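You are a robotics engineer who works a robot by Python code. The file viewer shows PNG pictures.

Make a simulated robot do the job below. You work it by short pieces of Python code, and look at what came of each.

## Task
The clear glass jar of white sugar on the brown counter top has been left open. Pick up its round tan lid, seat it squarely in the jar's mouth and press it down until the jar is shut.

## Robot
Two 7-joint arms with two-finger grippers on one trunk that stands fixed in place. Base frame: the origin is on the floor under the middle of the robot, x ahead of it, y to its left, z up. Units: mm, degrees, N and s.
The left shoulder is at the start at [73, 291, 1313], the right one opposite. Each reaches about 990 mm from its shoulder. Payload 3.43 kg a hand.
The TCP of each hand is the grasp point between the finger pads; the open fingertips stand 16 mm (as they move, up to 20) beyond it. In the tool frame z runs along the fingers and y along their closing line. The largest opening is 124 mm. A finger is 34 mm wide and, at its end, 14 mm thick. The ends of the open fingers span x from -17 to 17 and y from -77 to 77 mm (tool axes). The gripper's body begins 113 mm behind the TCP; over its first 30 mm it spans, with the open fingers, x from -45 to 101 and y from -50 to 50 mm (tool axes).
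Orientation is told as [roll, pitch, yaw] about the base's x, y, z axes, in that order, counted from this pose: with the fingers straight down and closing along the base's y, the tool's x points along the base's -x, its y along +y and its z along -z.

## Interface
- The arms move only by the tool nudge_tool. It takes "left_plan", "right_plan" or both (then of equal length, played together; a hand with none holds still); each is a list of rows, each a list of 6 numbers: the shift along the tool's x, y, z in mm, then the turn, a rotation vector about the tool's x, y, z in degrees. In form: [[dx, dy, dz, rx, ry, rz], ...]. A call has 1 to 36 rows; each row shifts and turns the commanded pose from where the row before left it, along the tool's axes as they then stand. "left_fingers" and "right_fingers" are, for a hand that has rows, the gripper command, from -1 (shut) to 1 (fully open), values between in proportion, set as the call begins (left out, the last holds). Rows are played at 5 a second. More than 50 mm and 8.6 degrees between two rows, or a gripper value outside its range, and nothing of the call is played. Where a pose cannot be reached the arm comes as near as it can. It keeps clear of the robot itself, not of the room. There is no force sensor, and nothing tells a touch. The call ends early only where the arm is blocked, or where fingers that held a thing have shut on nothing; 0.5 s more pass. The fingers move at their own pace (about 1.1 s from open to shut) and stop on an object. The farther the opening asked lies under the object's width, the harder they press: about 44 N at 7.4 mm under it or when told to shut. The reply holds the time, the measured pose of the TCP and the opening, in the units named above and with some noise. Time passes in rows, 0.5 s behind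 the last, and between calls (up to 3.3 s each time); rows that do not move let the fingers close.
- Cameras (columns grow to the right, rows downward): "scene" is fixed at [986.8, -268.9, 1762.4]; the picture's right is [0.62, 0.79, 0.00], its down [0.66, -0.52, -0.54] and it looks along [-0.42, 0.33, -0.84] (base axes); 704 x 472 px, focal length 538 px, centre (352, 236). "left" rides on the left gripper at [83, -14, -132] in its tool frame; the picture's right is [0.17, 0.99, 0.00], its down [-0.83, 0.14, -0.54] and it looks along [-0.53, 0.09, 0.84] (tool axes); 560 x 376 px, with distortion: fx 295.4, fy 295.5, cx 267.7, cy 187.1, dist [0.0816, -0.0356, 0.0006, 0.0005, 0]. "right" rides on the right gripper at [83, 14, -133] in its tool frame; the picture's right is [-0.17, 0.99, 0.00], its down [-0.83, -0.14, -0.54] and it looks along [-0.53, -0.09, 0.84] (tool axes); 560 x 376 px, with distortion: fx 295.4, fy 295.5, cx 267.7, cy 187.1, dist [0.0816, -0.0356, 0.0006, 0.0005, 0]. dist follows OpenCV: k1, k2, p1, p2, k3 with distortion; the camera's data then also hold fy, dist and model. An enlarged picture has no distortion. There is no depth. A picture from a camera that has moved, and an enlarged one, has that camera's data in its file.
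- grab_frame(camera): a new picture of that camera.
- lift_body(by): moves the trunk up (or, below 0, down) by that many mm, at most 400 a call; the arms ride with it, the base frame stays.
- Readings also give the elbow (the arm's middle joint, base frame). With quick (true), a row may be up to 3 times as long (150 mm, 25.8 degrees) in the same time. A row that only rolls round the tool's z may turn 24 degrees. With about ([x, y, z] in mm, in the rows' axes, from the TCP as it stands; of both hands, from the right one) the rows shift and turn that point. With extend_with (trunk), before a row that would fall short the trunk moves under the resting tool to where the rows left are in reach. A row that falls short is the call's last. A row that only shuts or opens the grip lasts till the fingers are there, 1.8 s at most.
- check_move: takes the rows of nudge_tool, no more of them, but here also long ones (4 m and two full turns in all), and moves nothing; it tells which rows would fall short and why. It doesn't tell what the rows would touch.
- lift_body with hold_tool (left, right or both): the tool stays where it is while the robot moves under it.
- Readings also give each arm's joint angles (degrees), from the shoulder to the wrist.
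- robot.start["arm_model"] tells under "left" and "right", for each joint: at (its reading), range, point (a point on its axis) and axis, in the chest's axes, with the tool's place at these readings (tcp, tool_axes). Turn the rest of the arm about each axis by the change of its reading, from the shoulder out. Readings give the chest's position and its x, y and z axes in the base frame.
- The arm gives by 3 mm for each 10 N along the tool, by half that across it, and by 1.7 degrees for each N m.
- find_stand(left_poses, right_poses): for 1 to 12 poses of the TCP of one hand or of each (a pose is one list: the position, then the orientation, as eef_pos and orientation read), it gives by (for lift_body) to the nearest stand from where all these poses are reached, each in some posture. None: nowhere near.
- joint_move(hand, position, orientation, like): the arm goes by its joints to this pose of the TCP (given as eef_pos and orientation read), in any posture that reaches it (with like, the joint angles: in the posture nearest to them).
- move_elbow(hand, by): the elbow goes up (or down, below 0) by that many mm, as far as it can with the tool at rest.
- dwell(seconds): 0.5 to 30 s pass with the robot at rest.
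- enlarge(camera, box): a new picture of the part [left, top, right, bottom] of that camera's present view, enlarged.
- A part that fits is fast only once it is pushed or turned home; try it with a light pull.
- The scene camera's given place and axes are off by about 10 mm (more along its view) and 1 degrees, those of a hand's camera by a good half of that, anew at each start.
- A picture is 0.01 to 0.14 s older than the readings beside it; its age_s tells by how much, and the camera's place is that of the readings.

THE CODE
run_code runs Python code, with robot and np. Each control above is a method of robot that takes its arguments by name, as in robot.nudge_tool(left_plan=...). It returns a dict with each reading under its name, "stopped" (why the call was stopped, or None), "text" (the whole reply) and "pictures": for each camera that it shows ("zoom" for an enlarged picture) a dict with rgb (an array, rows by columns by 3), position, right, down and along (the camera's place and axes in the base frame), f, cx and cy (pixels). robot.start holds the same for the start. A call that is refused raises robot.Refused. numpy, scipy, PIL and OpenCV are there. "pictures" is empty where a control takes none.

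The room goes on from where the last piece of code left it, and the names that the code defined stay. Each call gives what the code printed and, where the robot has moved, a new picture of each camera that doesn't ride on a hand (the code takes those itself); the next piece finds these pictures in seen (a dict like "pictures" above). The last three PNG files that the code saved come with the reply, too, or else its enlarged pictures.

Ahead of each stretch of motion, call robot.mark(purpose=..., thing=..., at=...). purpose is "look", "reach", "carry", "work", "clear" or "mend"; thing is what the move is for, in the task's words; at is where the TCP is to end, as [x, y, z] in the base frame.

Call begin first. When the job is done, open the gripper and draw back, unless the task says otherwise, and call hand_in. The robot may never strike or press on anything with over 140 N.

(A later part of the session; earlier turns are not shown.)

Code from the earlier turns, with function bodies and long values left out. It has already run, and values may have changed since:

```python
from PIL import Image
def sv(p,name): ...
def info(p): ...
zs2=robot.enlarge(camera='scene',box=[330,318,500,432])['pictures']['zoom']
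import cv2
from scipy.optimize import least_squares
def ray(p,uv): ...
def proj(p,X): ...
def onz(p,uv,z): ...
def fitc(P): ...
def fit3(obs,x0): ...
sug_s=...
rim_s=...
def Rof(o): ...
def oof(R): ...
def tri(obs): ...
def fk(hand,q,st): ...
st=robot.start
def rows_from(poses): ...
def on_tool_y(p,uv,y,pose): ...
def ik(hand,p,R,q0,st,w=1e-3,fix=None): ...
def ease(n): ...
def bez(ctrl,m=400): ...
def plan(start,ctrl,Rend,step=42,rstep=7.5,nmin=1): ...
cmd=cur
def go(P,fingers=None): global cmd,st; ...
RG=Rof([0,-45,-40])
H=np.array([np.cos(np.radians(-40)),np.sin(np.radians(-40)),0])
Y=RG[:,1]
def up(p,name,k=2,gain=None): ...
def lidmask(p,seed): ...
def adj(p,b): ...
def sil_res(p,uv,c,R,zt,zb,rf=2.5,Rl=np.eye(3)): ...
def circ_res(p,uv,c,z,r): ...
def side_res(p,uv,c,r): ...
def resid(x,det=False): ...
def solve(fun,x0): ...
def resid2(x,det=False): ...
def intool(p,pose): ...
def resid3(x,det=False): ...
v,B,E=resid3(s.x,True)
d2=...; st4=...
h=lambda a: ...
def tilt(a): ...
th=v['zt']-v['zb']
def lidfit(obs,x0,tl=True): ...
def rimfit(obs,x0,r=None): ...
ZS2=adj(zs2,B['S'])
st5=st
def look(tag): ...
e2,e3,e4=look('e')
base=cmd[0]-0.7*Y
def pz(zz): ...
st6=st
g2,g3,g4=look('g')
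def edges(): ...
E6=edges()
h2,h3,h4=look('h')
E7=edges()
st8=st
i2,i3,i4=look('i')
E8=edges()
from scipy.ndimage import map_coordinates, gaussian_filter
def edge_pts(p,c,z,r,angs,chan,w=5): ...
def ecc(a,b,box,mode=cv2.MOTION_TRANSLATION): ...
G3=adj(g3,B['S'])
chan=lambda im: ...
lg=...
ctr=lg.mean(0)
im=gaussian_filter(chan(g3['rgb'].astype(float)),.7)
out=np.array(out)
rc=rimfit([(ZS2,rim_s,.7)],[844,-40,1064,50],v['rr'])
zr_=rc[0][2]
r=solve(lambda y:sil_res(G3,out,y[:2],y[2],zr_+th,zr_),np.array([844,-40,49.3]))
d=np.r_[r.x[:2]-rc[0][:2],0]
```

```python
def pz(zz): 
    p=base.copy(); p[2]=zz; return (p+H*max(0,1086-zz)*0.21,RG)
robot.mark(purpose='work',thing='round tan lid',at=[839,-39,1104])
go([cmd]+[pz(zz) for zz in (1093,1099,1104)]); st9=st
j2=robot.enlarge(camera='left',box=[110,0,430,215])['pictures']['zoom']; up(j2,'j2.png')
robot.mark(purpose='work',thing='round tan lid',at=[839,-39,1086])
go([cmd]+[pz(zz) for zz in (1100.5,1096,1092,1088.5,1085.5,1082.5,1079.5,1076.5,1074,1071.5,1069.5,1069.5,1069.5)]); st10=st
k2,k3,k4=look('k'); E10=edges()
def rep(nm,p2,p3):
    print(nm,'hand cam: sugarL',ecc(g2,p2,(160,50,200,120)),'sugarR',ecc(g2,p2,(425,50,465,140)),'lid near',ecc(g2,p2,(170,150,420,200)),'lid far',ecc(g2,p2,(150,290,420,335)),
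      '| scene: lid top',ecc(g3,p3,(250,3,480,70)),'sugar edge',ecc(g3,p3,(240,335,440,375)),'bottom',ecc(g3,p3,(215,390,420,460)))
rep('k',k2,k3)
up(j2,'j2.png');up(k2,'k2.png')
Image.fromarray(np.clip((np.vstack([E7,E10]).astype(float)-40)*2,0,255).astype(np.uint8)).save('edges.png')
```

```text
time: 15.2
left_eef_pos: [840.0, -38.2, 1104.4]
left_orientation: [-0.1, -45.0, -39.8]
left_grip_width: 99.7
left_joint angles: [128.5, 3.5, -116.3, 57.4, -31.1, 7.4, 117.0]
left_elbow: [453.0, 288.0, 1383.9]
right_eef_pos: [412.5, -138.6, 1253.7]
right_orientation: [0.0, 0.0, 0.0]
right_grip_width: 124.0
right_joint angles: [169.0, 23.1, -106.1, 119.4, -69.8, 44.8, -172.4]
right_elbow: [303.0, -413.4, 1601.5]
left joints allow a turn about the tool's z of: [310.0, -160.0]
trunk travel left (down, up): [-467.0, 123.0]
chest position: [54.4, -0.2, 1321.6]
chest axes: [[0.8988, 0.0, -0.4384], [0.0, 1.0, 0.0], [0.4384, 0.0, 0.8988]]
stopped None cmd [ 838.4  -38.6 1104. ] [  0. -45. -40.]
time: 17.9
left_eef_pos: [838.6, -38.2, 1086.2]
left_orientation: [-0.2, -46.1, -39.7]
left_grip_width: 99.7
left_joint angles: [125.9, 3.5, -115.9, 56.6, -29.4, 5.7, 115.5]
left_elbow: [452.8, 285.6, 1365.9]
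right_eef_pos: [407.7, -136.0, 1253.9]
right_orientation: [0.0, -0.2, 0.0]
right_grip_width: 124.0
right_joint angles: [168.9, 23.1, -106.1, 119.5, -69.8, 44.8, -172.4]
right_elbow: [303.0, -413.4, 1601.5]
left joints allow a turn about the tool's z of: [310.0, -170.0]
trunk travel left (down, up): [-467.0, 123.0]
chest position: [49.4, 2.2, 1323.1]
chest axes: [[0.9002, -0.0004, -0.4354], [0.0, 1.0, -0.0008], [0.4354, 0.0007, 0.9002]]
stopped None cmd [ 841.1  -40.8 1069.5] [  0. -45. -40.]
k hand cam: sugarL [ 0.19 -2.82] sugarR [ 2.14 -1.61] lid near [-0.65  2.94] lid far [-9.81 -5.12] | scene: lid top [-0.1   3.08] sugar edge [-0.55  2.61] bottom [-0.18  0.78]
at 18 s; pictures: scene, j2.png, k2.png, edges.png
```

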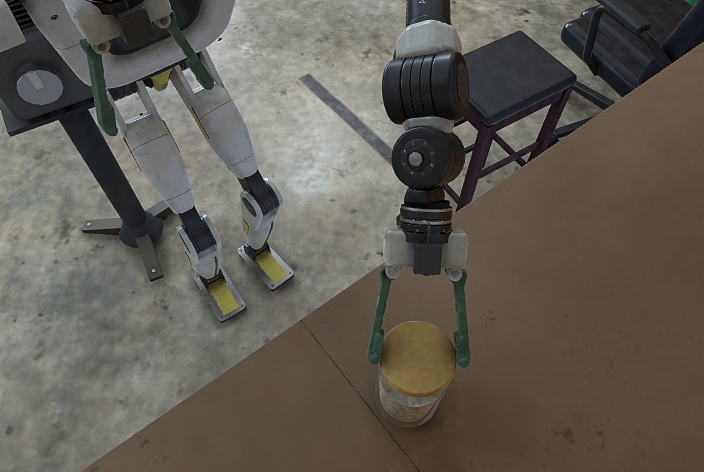

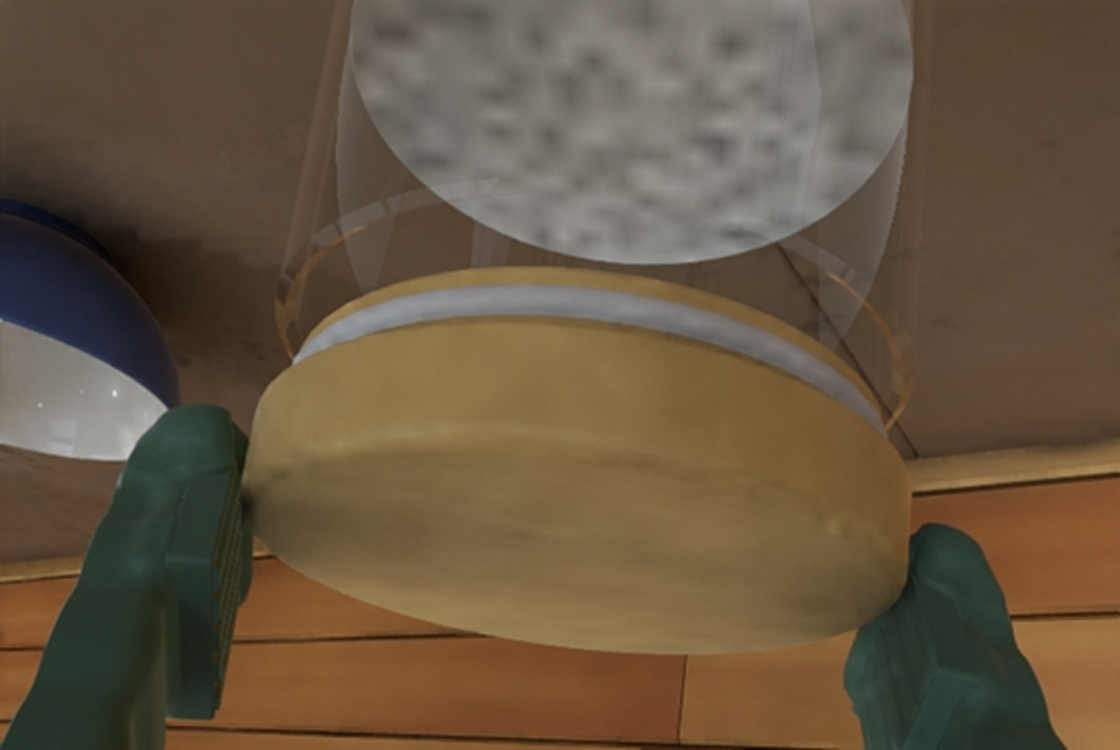

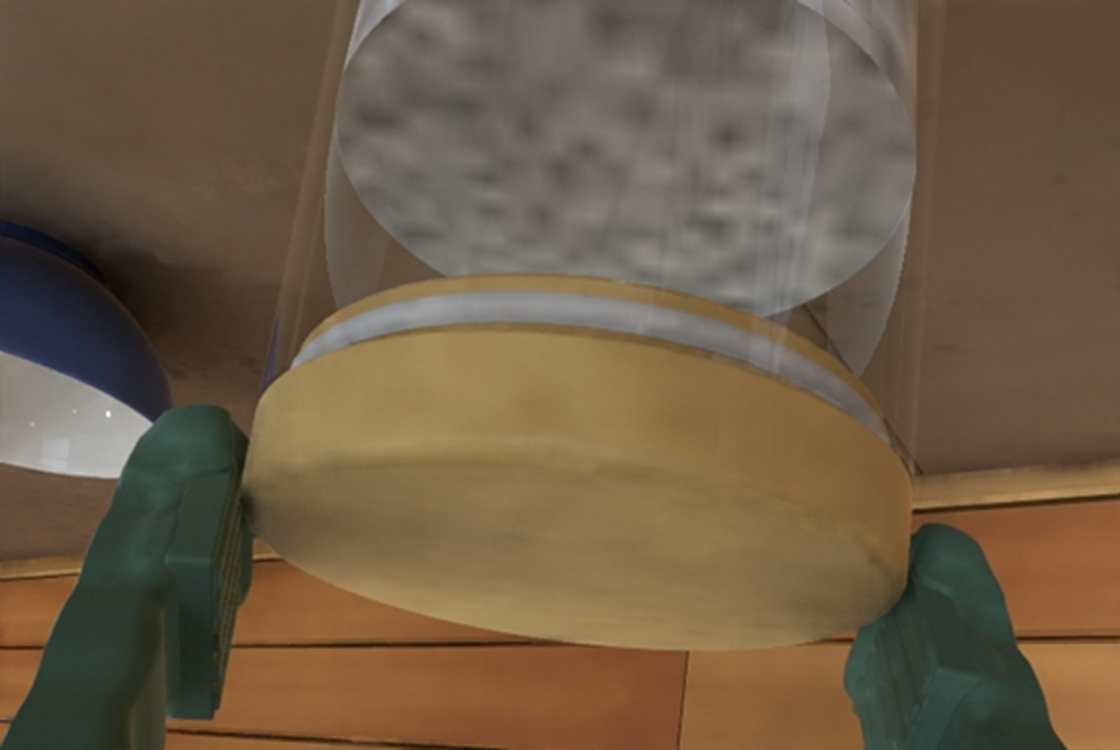

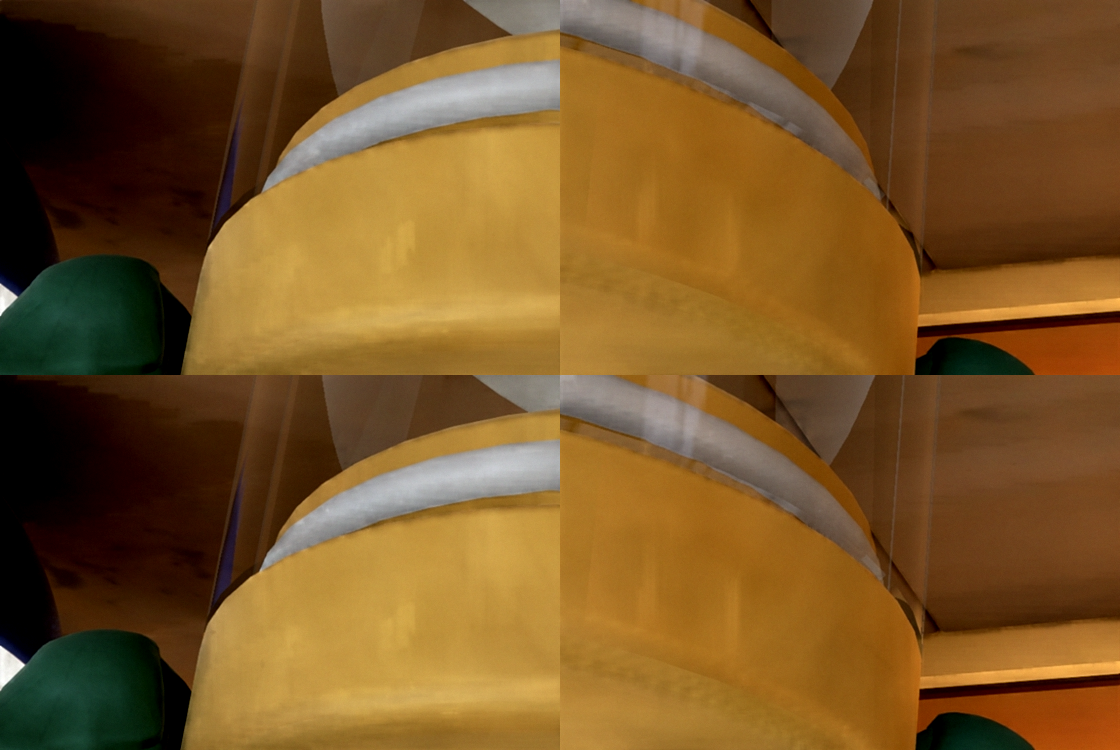

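```python
robot.mark(purpose='work',thing='round tan lid',at=[839,-39,1087])
go([cmd]+[pz(zz) for zz in (1073,1078,1082,1084.5,1085.8,1086.5)]); st11=st
m2,m3,m4=look('m'); E11=edges()
rep('m',m2,m3)
up(m2,'m2.png');up(m3,'m3.png')
Image.fromarray(np.clip((np.vstack([E6,E11]).astype(float)-40)*2,0,255).astype(np.uint8)).save('edges.png')
```

```text
time: 19.2
left_eef_pos: [839.0, -37.6, 1086.4]
left_orientation: [-0.1, -45.2, -39.7]
left_grip_width: 99.7
left_joint angles: [126.4, 3.7, -115.4, 57.3, -30.8, 5.8, 115.6]
left_elbow: [452.8, 288.1, 1368.7]
right_eef_pos: [410.5, -137.3, 1254.8]
right_orientation: [0.0, -0.1, 0.0]
right_grip_width: 124.0
right_joint angles: [169.1, 23.1, -106.1, 119.4, -69.9, 44.9, -172.4]
right_elbow: [302.2, -413.1, 1601.6]
left joints allow a turn about the tool's z of: [310.0, -160.0]
trunk travel left (down, up): [-467.0, 123.0]
chest position: [55.0, -0.5, 1323.1]
chest axes: [[0.8988, 0.0, -0.4384], [0.0, 1.0, 0.0], [0.4384, 0.0, 0.8988]]
stopped None cmd [ 838.4  -38.6 1086.5] [  0. -45. -40.]
m hand cam: sugarL [-0.01  0.32] sugarR [-0.15  0.65] lid near [0.17 0.25] lid far [1.06 0.79] | scene: lid top [0.01 0.57] sugar edge [-0.09  0.74] bottom [0.07 0.67]
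at 19 s; pictures: scene, m2.png, m3.png, edges.png
```

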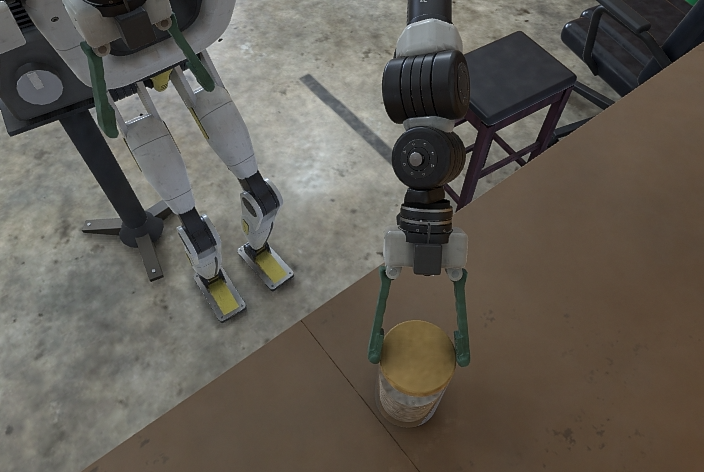

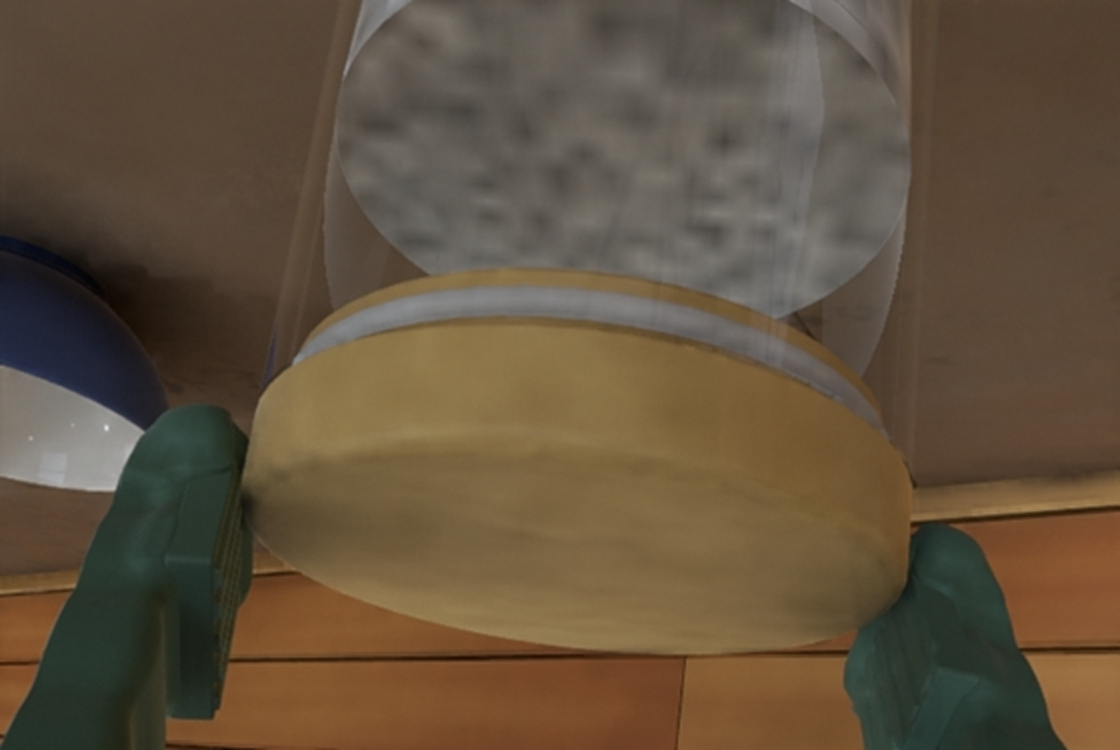

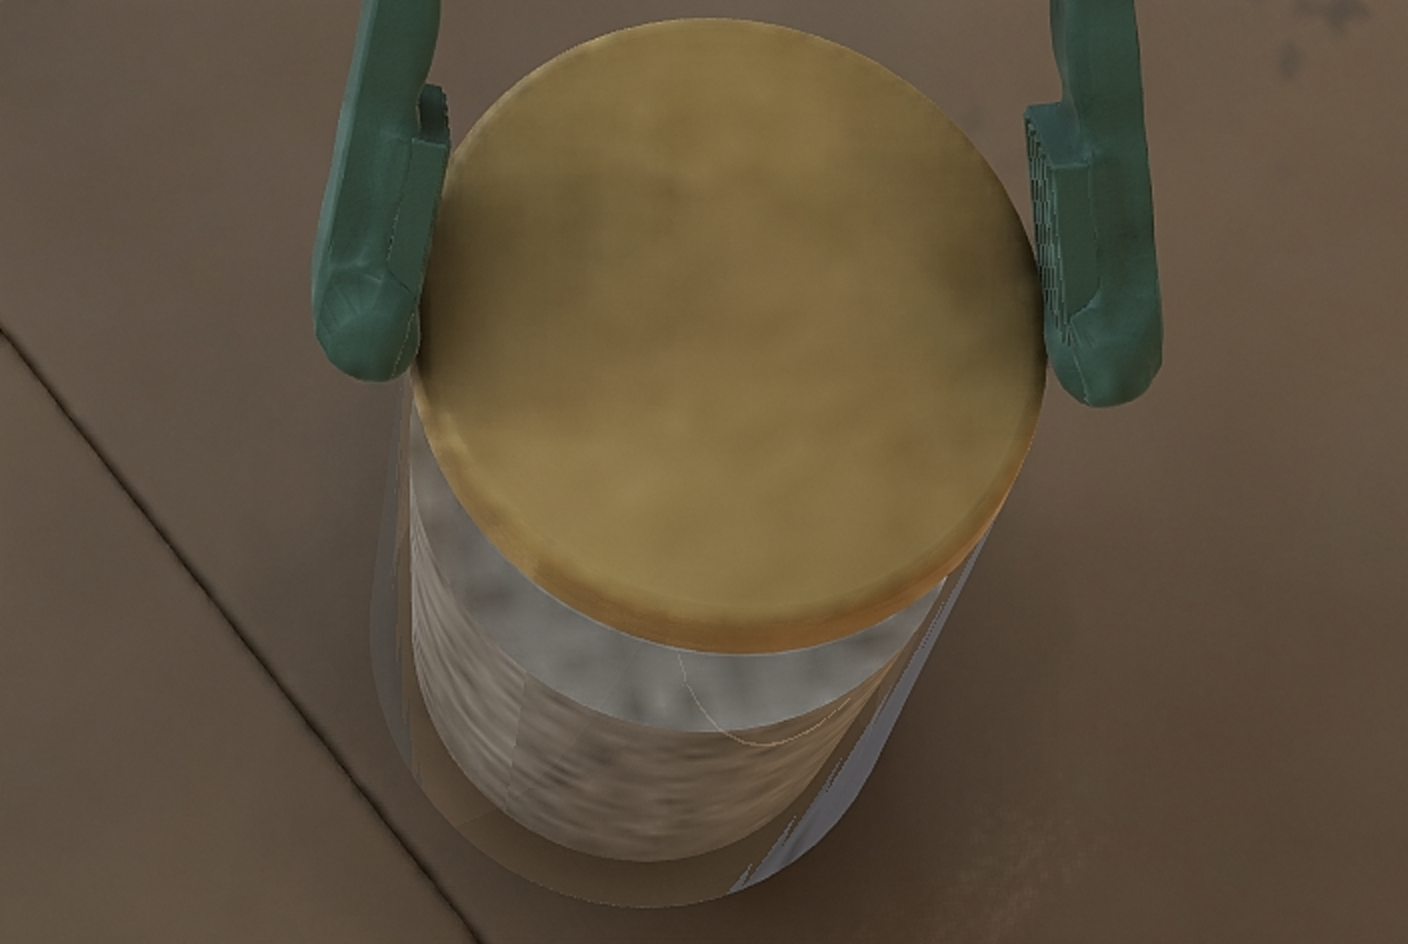

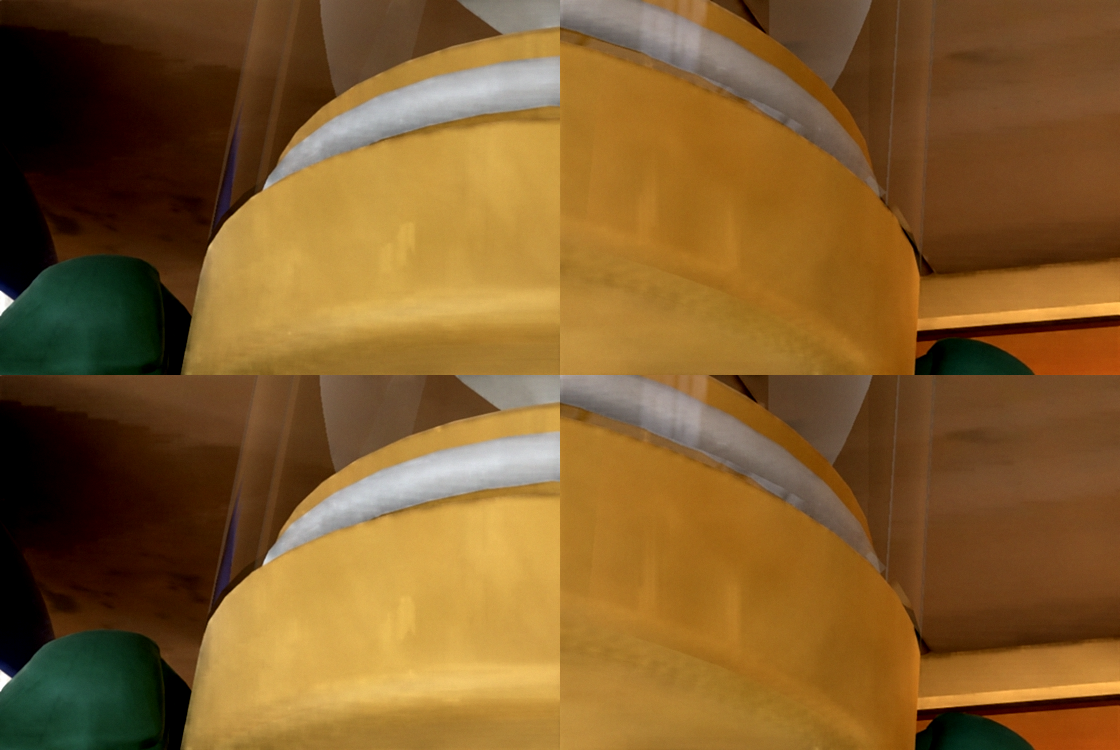

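```python
robot.mark(purpose='work',thing='round tan lid',at=[839,-39,1087])
go([cmd,pz(1087.5)]); st12=st
n2,n3,n4=look('n'); E12=edges()
rep('n',n2,n3)
for nm,p in (('e',e2),('i',i2),('m',m2),('n',n2)): print(nm,'bowl',ecc(g2,p,(5,110,60,240)),'wall',ecc(g2,p,(470,225,555,262)))
up(n2,'n2.png');up(n3,'n3.png')
Image.fromarray(np.clip((np.vstack([E11,E12]).astype(float)-40)*2,0,255).astype(np.uint8)).save('edges.png')
```

```text
time: 19.6
left_eef_pos: [839.0, -37.6, 1086.4]
left_orientation: [-0.2, -45.2, -39.7]
left_grip_width: 99.7
left_joint angles: [126.5, 3.8, -115.4, 57.4, -30.9, 5.8, 115.5]
left_elbow: [456.1, 286.5, 1371.1]
right_eef_pos: [413.5, -137.9, 1254.2]
right_orientation: [0.0, -0.1, 0.0]
right_grip_width: 124.0
right_joint angles: [169.0, 23.1, -106.1, 119.4, -69.8, 44.9, -172.4]
right_elbow: [302.2, -413.1, 1601.6]
left joints allow a turn about the tool's z of: [310.0, -160.0]
trunk travel left (down, up): [-467.0, 123.0]
chest position: [55.4, -0.1, 1321.4]
chest axes: [[0.8985, 0.0, -0.4389], [0.0, 1.0, 0.0001], [0.4389, -0.0001, 0.8985]]
stopped None cmd [ 838.4  -38.6 1087.5] [  0. -45. -40.]
n hand cam: sugarL [-0.05  0.6 ] sugarR [-0.27  0.78] lid near [0.3  0.01] lid far [2.37 1.51] | scene: lid top [-0.16  0.51] sugar edge [-0.22  0.68] bottom [-0.06  0.57]
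e bowl [ 0.22 -2.39] wall [-7.16 -0.98]
i bowl [ 1.09 -3.25] wall [-4.92 -1.59]
m bowl [-0.96  0.53] wall [3.12 0.94]
n bowl [-0.63  1.37] wall [4.24 1.59]
at 20 s; pictures: scene, n2.png, n3.png, edges.png
```

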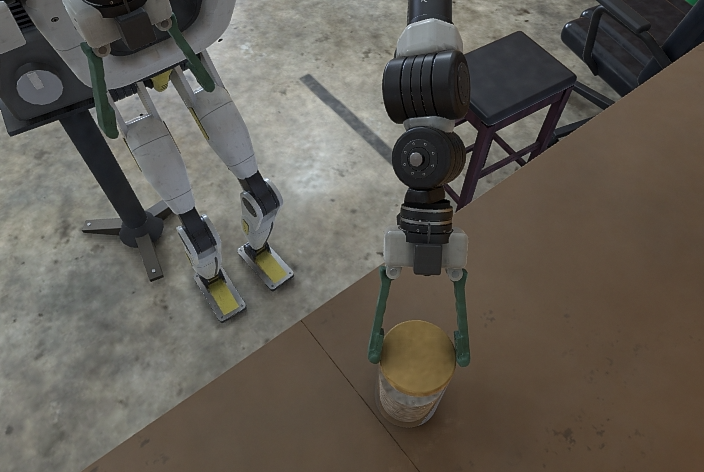

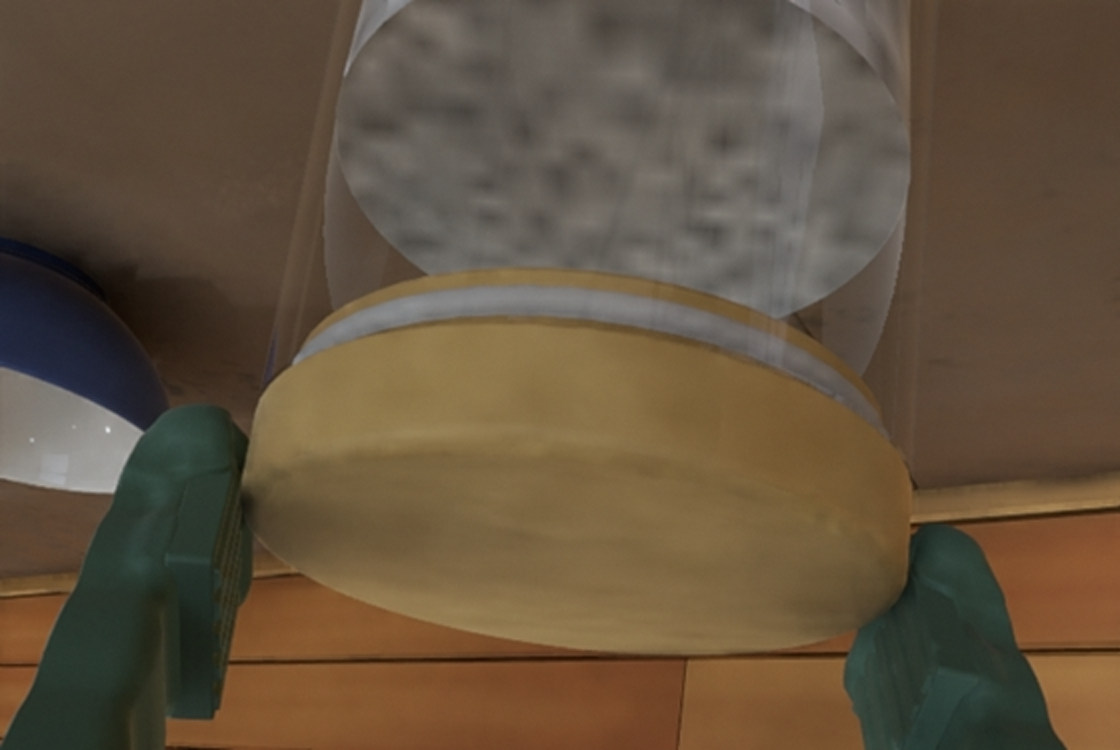

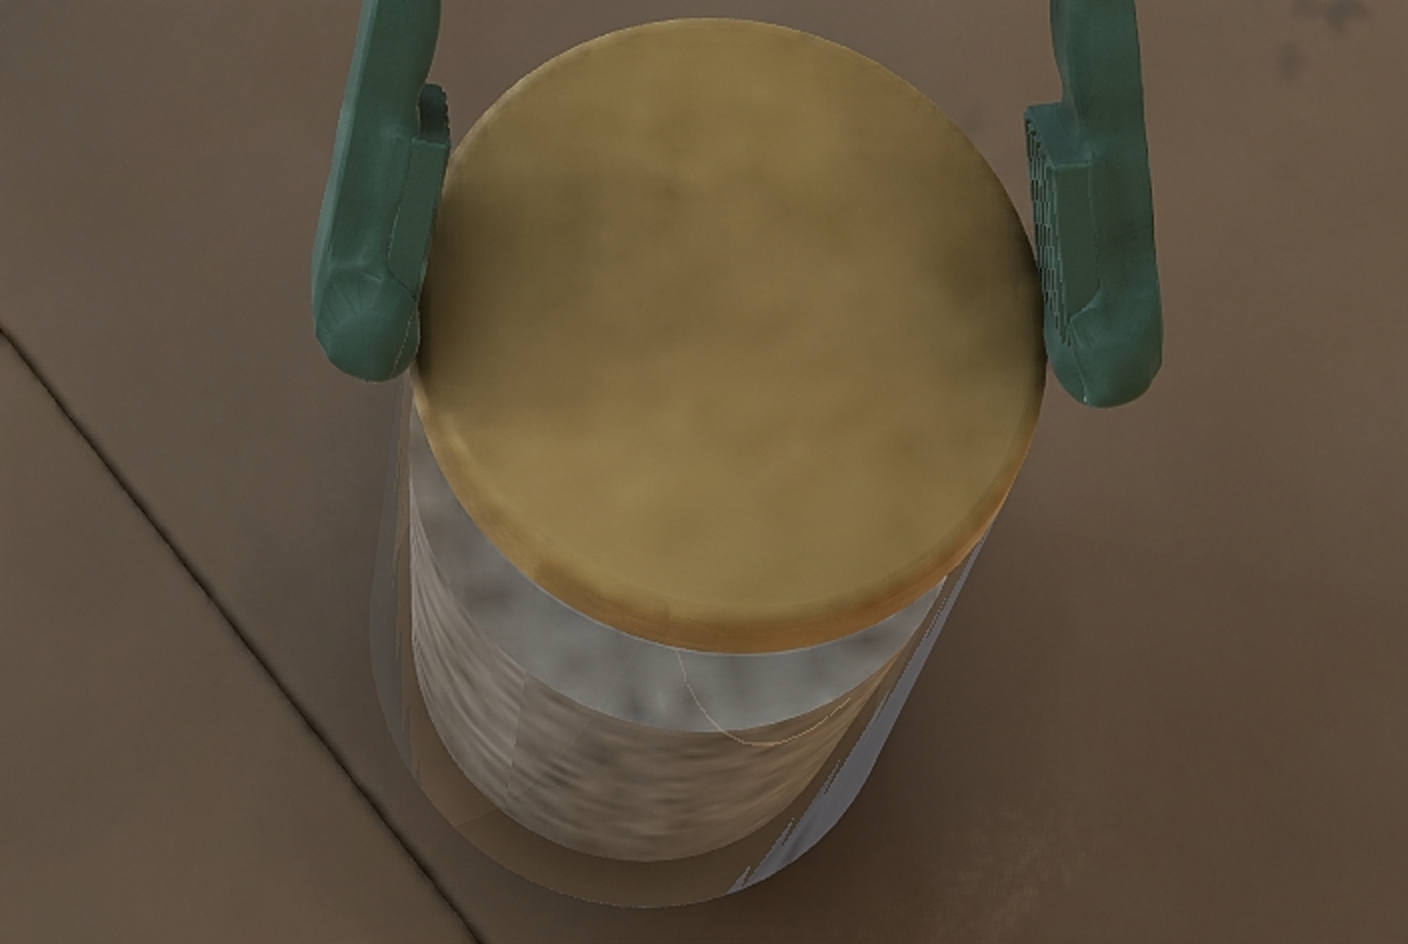

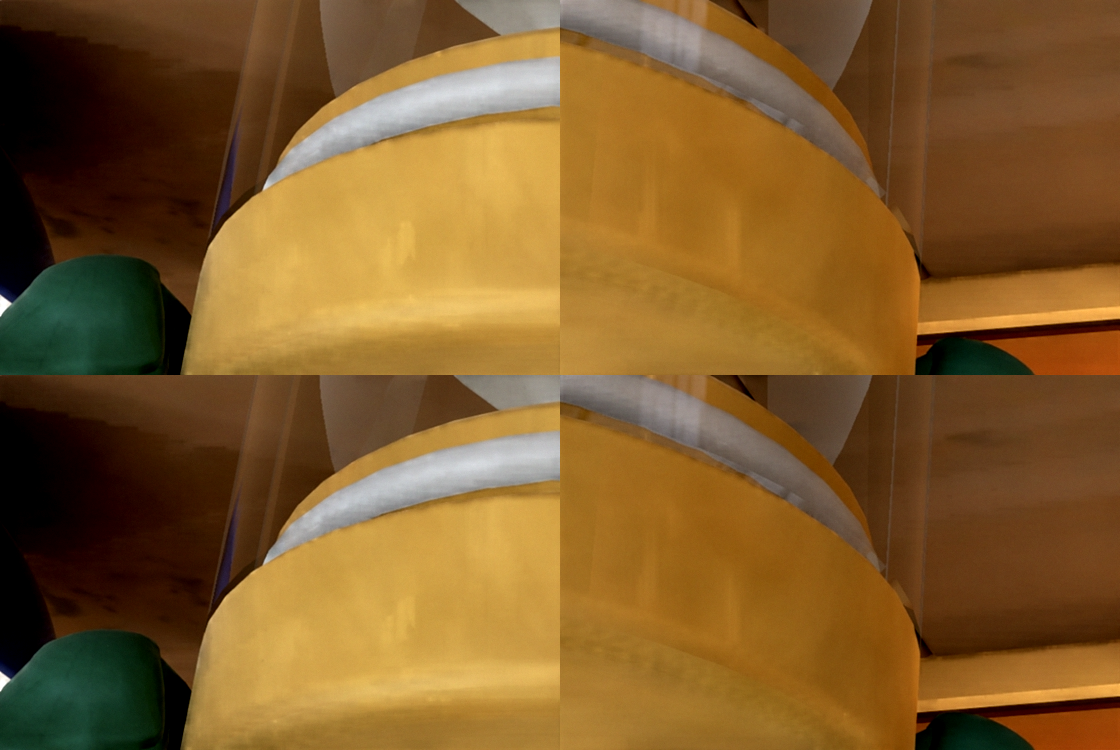

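```python
o2,o3,o4=look('o'); E13=edges(); rep('o',o2,o3)
T=intool(adj(d2,B['L']),(np.array(st4['left_eef_pos']),Rof(st4['left_orientation'])))
def at(p,R):
    q=dict(T); q['rgb']=p['rgb']
    for k in ('position','right','down','along'): q[k]=R@T[k]
    return q
res={}
for nm,p,stt,cz in (('d',d2,st4,1106.5),('e',e2,st5,1090.5),('g',g2,st6,1080.5),('i',i2,st8,1089.3),('j',j2,st9,1104),('m',m2,st11,1086.5),('n',n2,st12,1087.5),('o',o2,st12,1087.5)):
    q=at(p,Rof(stt['left_orientation'])); x=np.array([840.8,-41.45,1012.2])-stt['left_eef_pos']
    for it in range(2):
        pts=edge_pts(q,x[:2],x[2],46.95,np.r_[-150:-85:5,5:70:5],lambda im:im[...,2],w=5)
        r=least_squares(lambda y:circ_res(q,pts,y[:2],y[2],46.95),x,loss='soft_l1',diff_step=1e-3); x=r.x
    print(nm,x.round(2),'cmd',cz,'cmd+z',round(cz+x[2],2),np.std(r.fun).round(2))
Image.fromarray(np.clip((np.vstack([E12,E13]).astype(float)-40)*2,0,255).astype(np.uint8)).save('edges.png')
```

```text
o hand cam: sugarL [-0.05  0.59] sugarR [-0.3   0.82] lid near [0.25 0.02] lid far [2.34 1.52] | scene: lid top [-0.13  0.53] sugar edge [-0.24  0.68] bottom [-0.04  0.58]
d [ -2.16  -2.15 -94.32] cmd 1106.5 cmd+z 1012.18 2.59
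e [  0.28  -3.36 -78.62] cmd 1090.5 cmd+z 1011.88 2.67
g [  1.37  -3.29 -74.71] cmd 1080.5 cmd+z 1005.79 3.45
i [  0.94  -2.65 -78.89] cmd 1089.3 cmd+z 1010.41 1.99
j [  0.81  -3.5  -92.34] cmd 1104 cmd+z 1011.66 2.55
m [  1.26  -3.12 -74.66] cmd 1086.5 cmd+z 1011.84 3.49
n [  1.37  -3.38 -74.67] cmd 1087.5 cmd+z 1012.83 3.6
o [  1.36  -3.37 -74.67] cmd 1087.5 cmd+z 1012.83 3.62
at 20 s; pictures: o3.png, o4.png, edges.png
```

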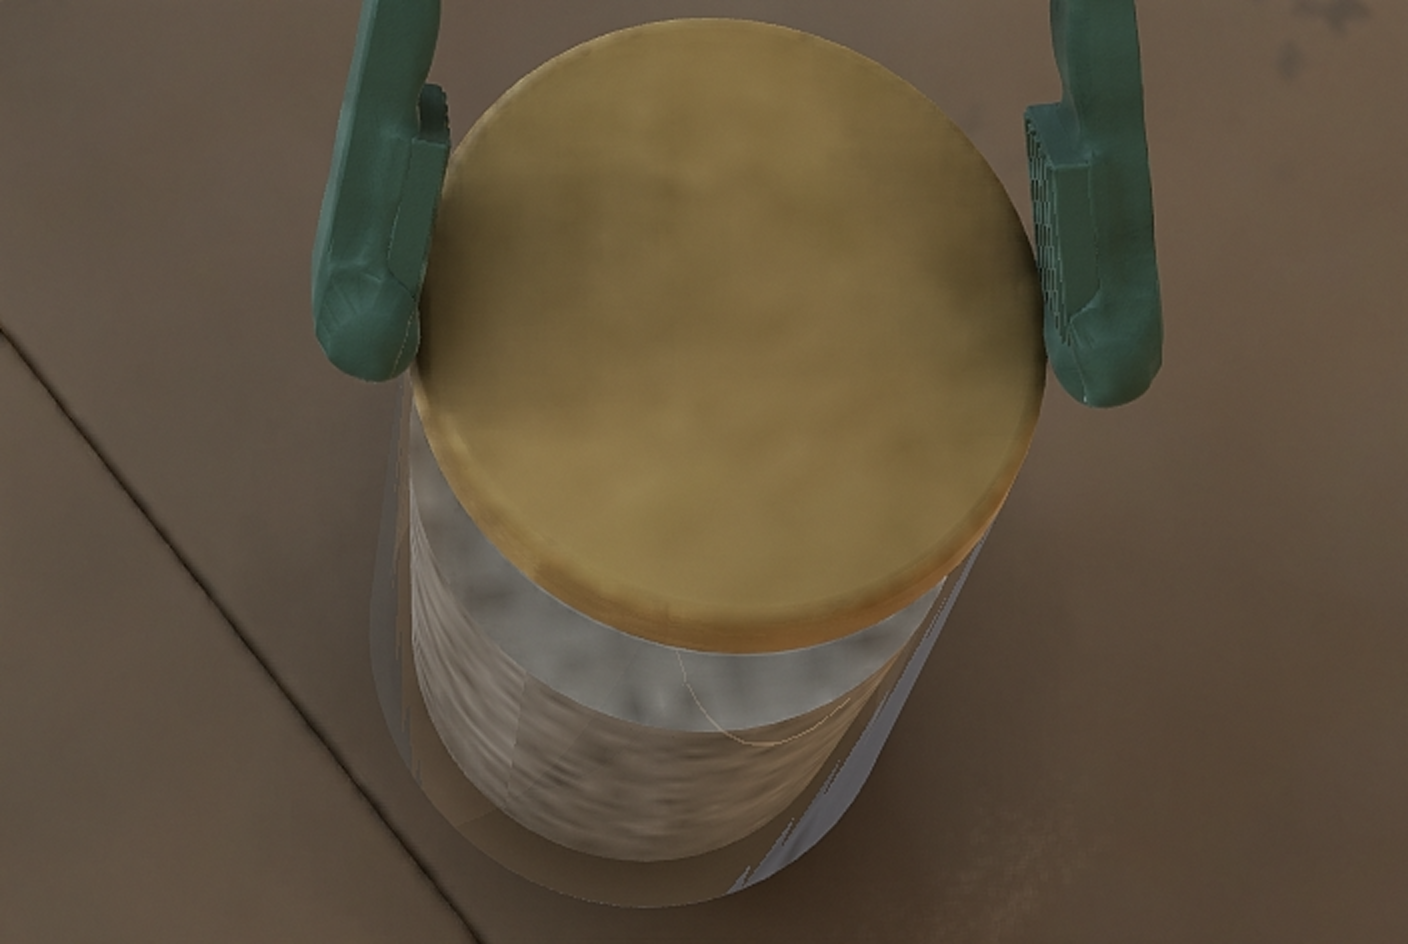

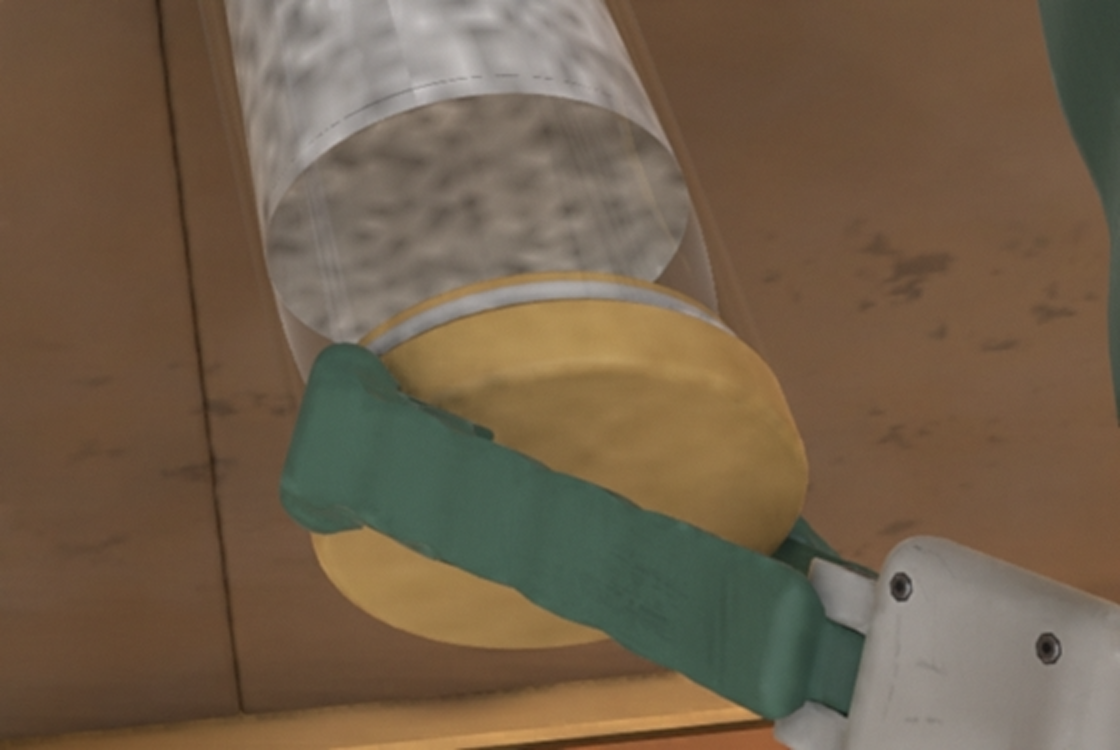

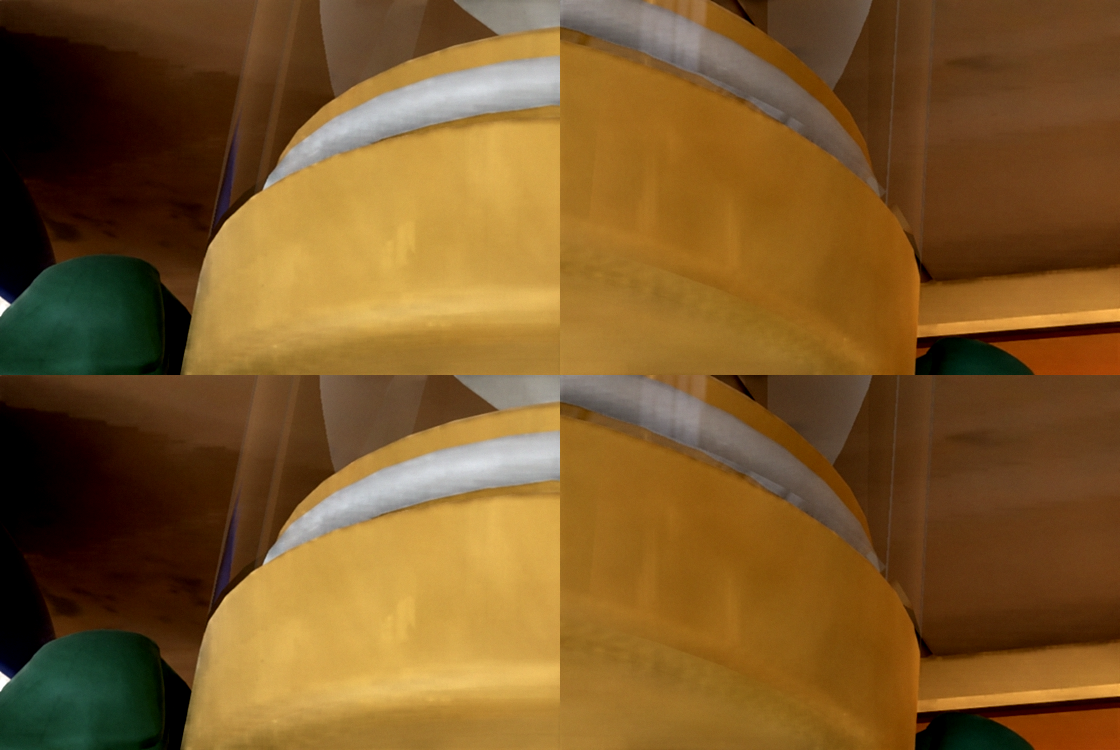

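```python
robot.mark(purpose='clear',thing='round tan lid',at=[839,-39,1087])
go([cmd,cmd],fingers=1); st13=st
p2,p3,p4=look('p'); E14=edges(); rep('p',p2,p3)
def sugz(p,stt):
    q=at(p,Rof(stt['left_orientation'])); x=np.array([840.8,-41.45,1012.2])-stt['left_eef_pos']
    for it in range(2):
        pts=edge_pts(q,x[:2],x[2],46.95,np.r_[-150:-85:5,5:70:5],lambda im:im[...,2],w=5)
        x=least_squares(lambda y:circ_res(q,pts,y[:2],y[2],46.95),x,loss='soft_l1',diff_step=1e-3).x
    return x.round(2)
print(sugz(p2,st13))
up(p2,'p2.png');up(p3,'p3.png')
Image.fromarray(np.clip((np.vstack([E13,E14]).astype(float)-40)*2,0,255).astype(np.uint8)).save('edges.png')
```

```text
time: 20.6
left_eef_pos: [839.4, -38.1, 1087.7]
left_orientation: [-0.2, -45.2, -39.7]
left_grip_width: 123.5
left_joint angles: [126.6, 3.9, -115.3, 57.5, -31.0, 5.8, 115.6]
left_elbow: [456.1, 285.6, 1371.1]
right_eef_pos: [413.1, -137.8, 1254.0]
right_orientation: [0.0, -0.1, 0.0]
right_grip_width: 124.0
right_joint angles: [169.0, 23.1, -106.1, 119.4, -69.8, 44.8, -172.4]
right_elbow: [300.2, -412.1, 1600.4]
left joints allow a turn about the tool's z of: [310.0, -160.0]
trunk travel left (down, up): [-467.0, 123.0]
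chest position: [55.0, -0.0, 1321.4]
chest axes: [[0.8987, 0.0, -0.4385], [0.0, 1.0, 0.0001], [0.4385, -0.0001, 0.8987]]
stopped None cmd [ 838.4  -38.6 1087.5] [  0. -45. -40.]
p hand cam: sugarL [ 0.09 -1.09] sugarR [-1.85 -1.01] lid near [ 0.11 -3.01] lid far [9.27 0.34] | scene: lid top [-0.01  0.49] sugar edge [-0.3   0.62] bottom [-0.12  0.52]
[  1.77  -3.99 -75.9 ]
at 21 s; pictures: scene, p2.png, p3.png, edges.png
```

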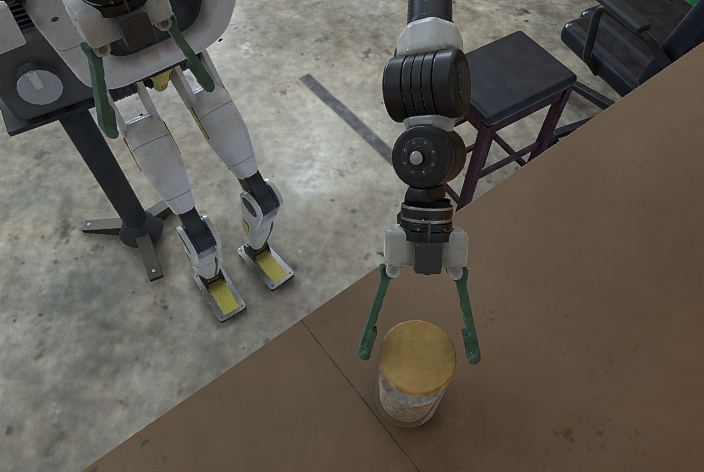

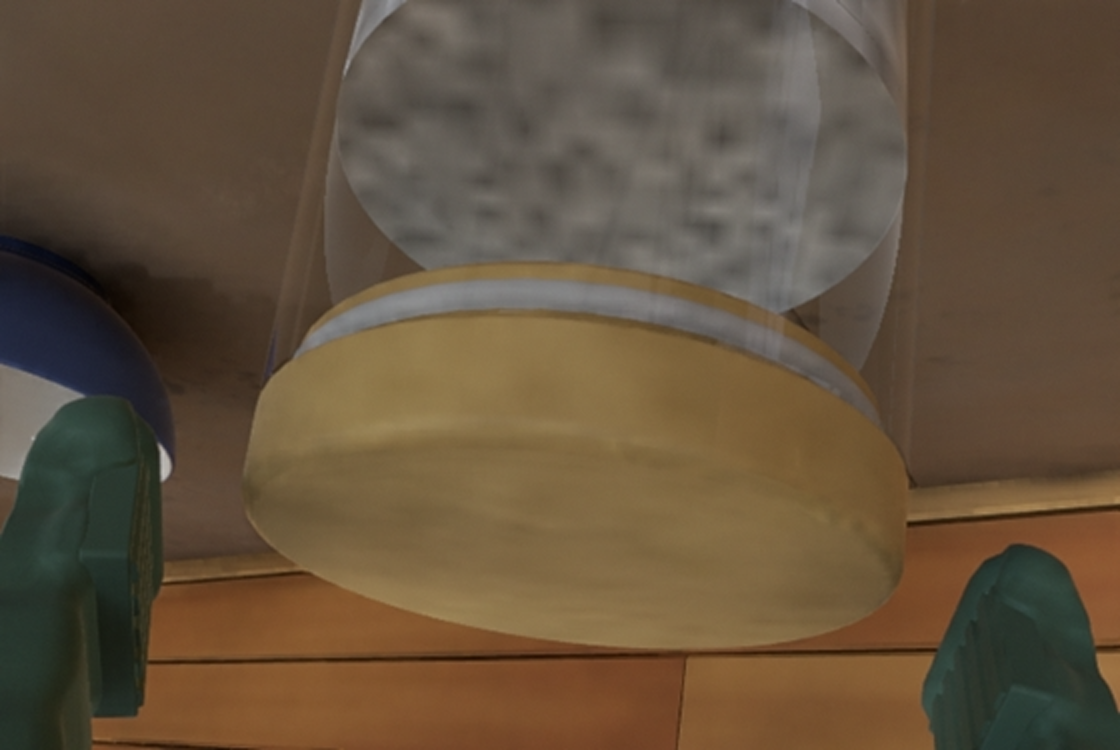

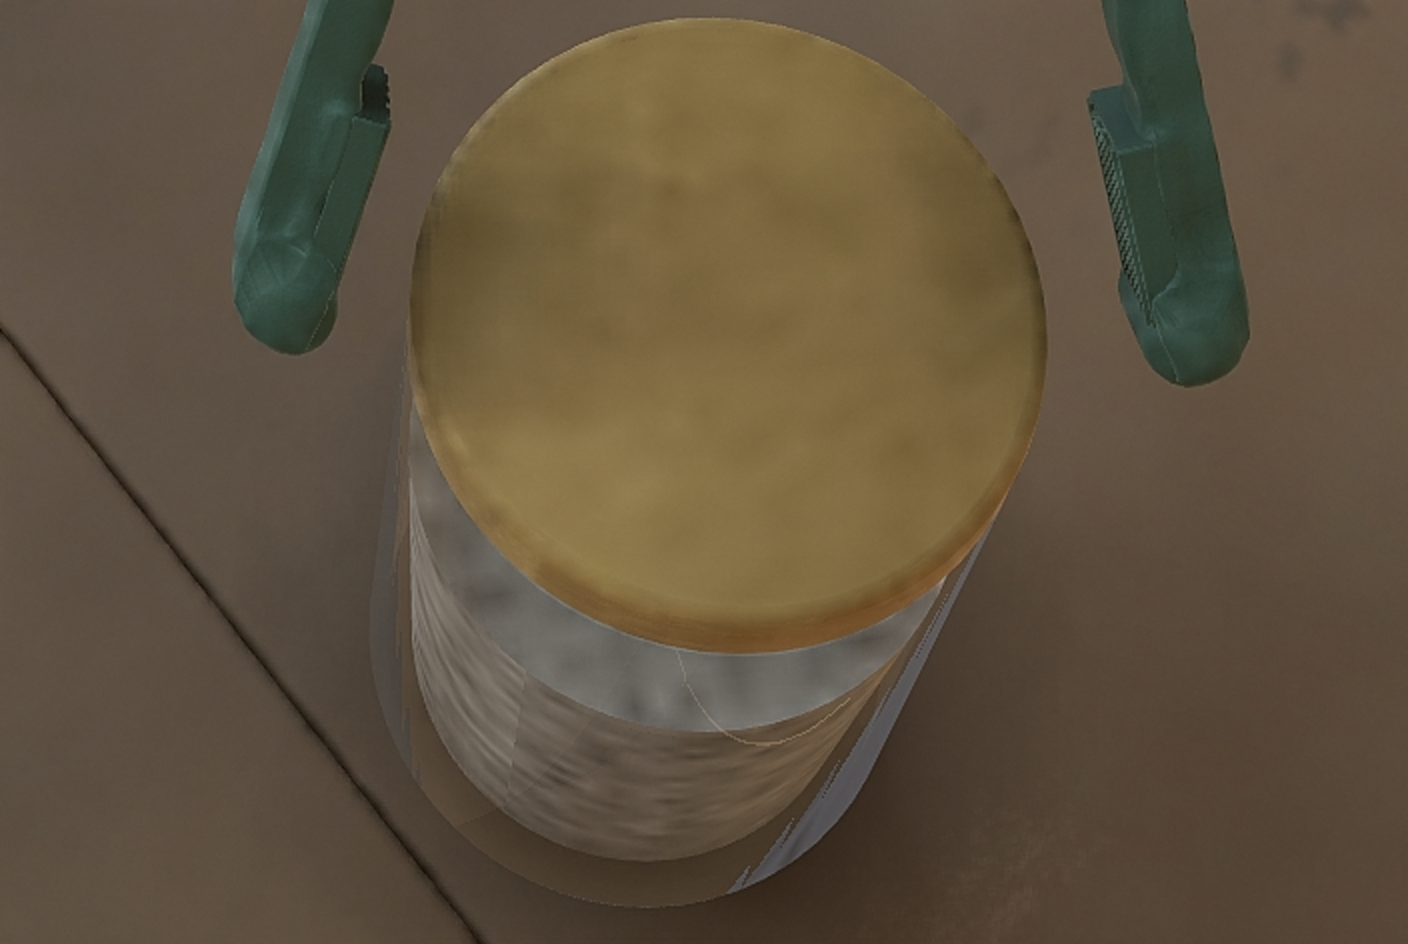

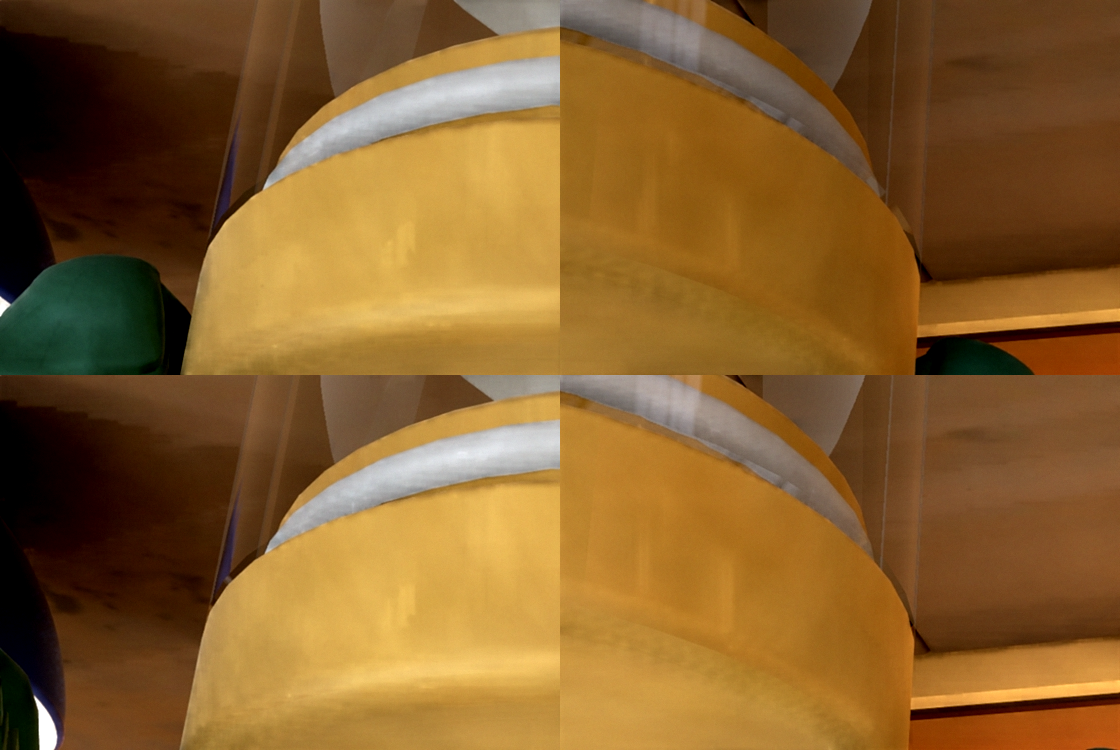

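```python
end=cmd[0]-110*H+[0,0,85]
robot.mark(purpose='clear',thing='round tan lid',at=end.round(0).tolist())
go(plan(cmd,[cmd[0]-35*H+[0,0,45],end],RG,step=32))
q2,q3,q4=look('q')
print('lid top',ecc(p3,q3,(250,3,480,70)),'sugar edge',ecc(p3,q3,(240,335,440,375)),'bottom vs start',ecc(zs2,q3,(215,390,420,460)))
sv(robot.grab_frame(camera='left')['pictures']['left'],'l.png')
```

```text
time: 22.2
left_eef_pos: [754.4, 32.1, 1172.6]
left_orientation: [-0.2, -45.2, -39.7]
left_grip_width: 123.5
left_joint angles: [139.8, 20.9, -112.9, 87.9, -36.9, -0.6, 123.4]
left_elbow: [416.6, 402.0, 1448.3]
right_eef_pos: [413.2, -137.9, 1253.9]
right_orientation: [0.0, 0.0, 0.0]
right_grip_width: 124.0
right_joint angles: [169.2, 23.1, -106.0, 119.3, -69.9, 45.0, -172.5]
right_elbow: [300.6, -413.2, 1599.7]
left joints allow a turn about the tool's z of: [310.0, -60.0]
trunk travel left (down, up): [-467.0, 123.0]
chest position: [55.6, -0.8, 1320.5]
chest axes: [[0.8977, 0.0002, -0.4406], [-0.0001, 1.0, 0.0003], [0.4406, -0.0002, 0.8977]]
stopped None cmd [ 754.1   32.1 1172.5] [  0. -45. -40.]
lid top [0.21 0.12] sugar edge [ 0.01 -0.02] bottom vs start [-0.15  0.53]
at 22 s; pictures: scene, q3.png, q4.png, l.png
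```

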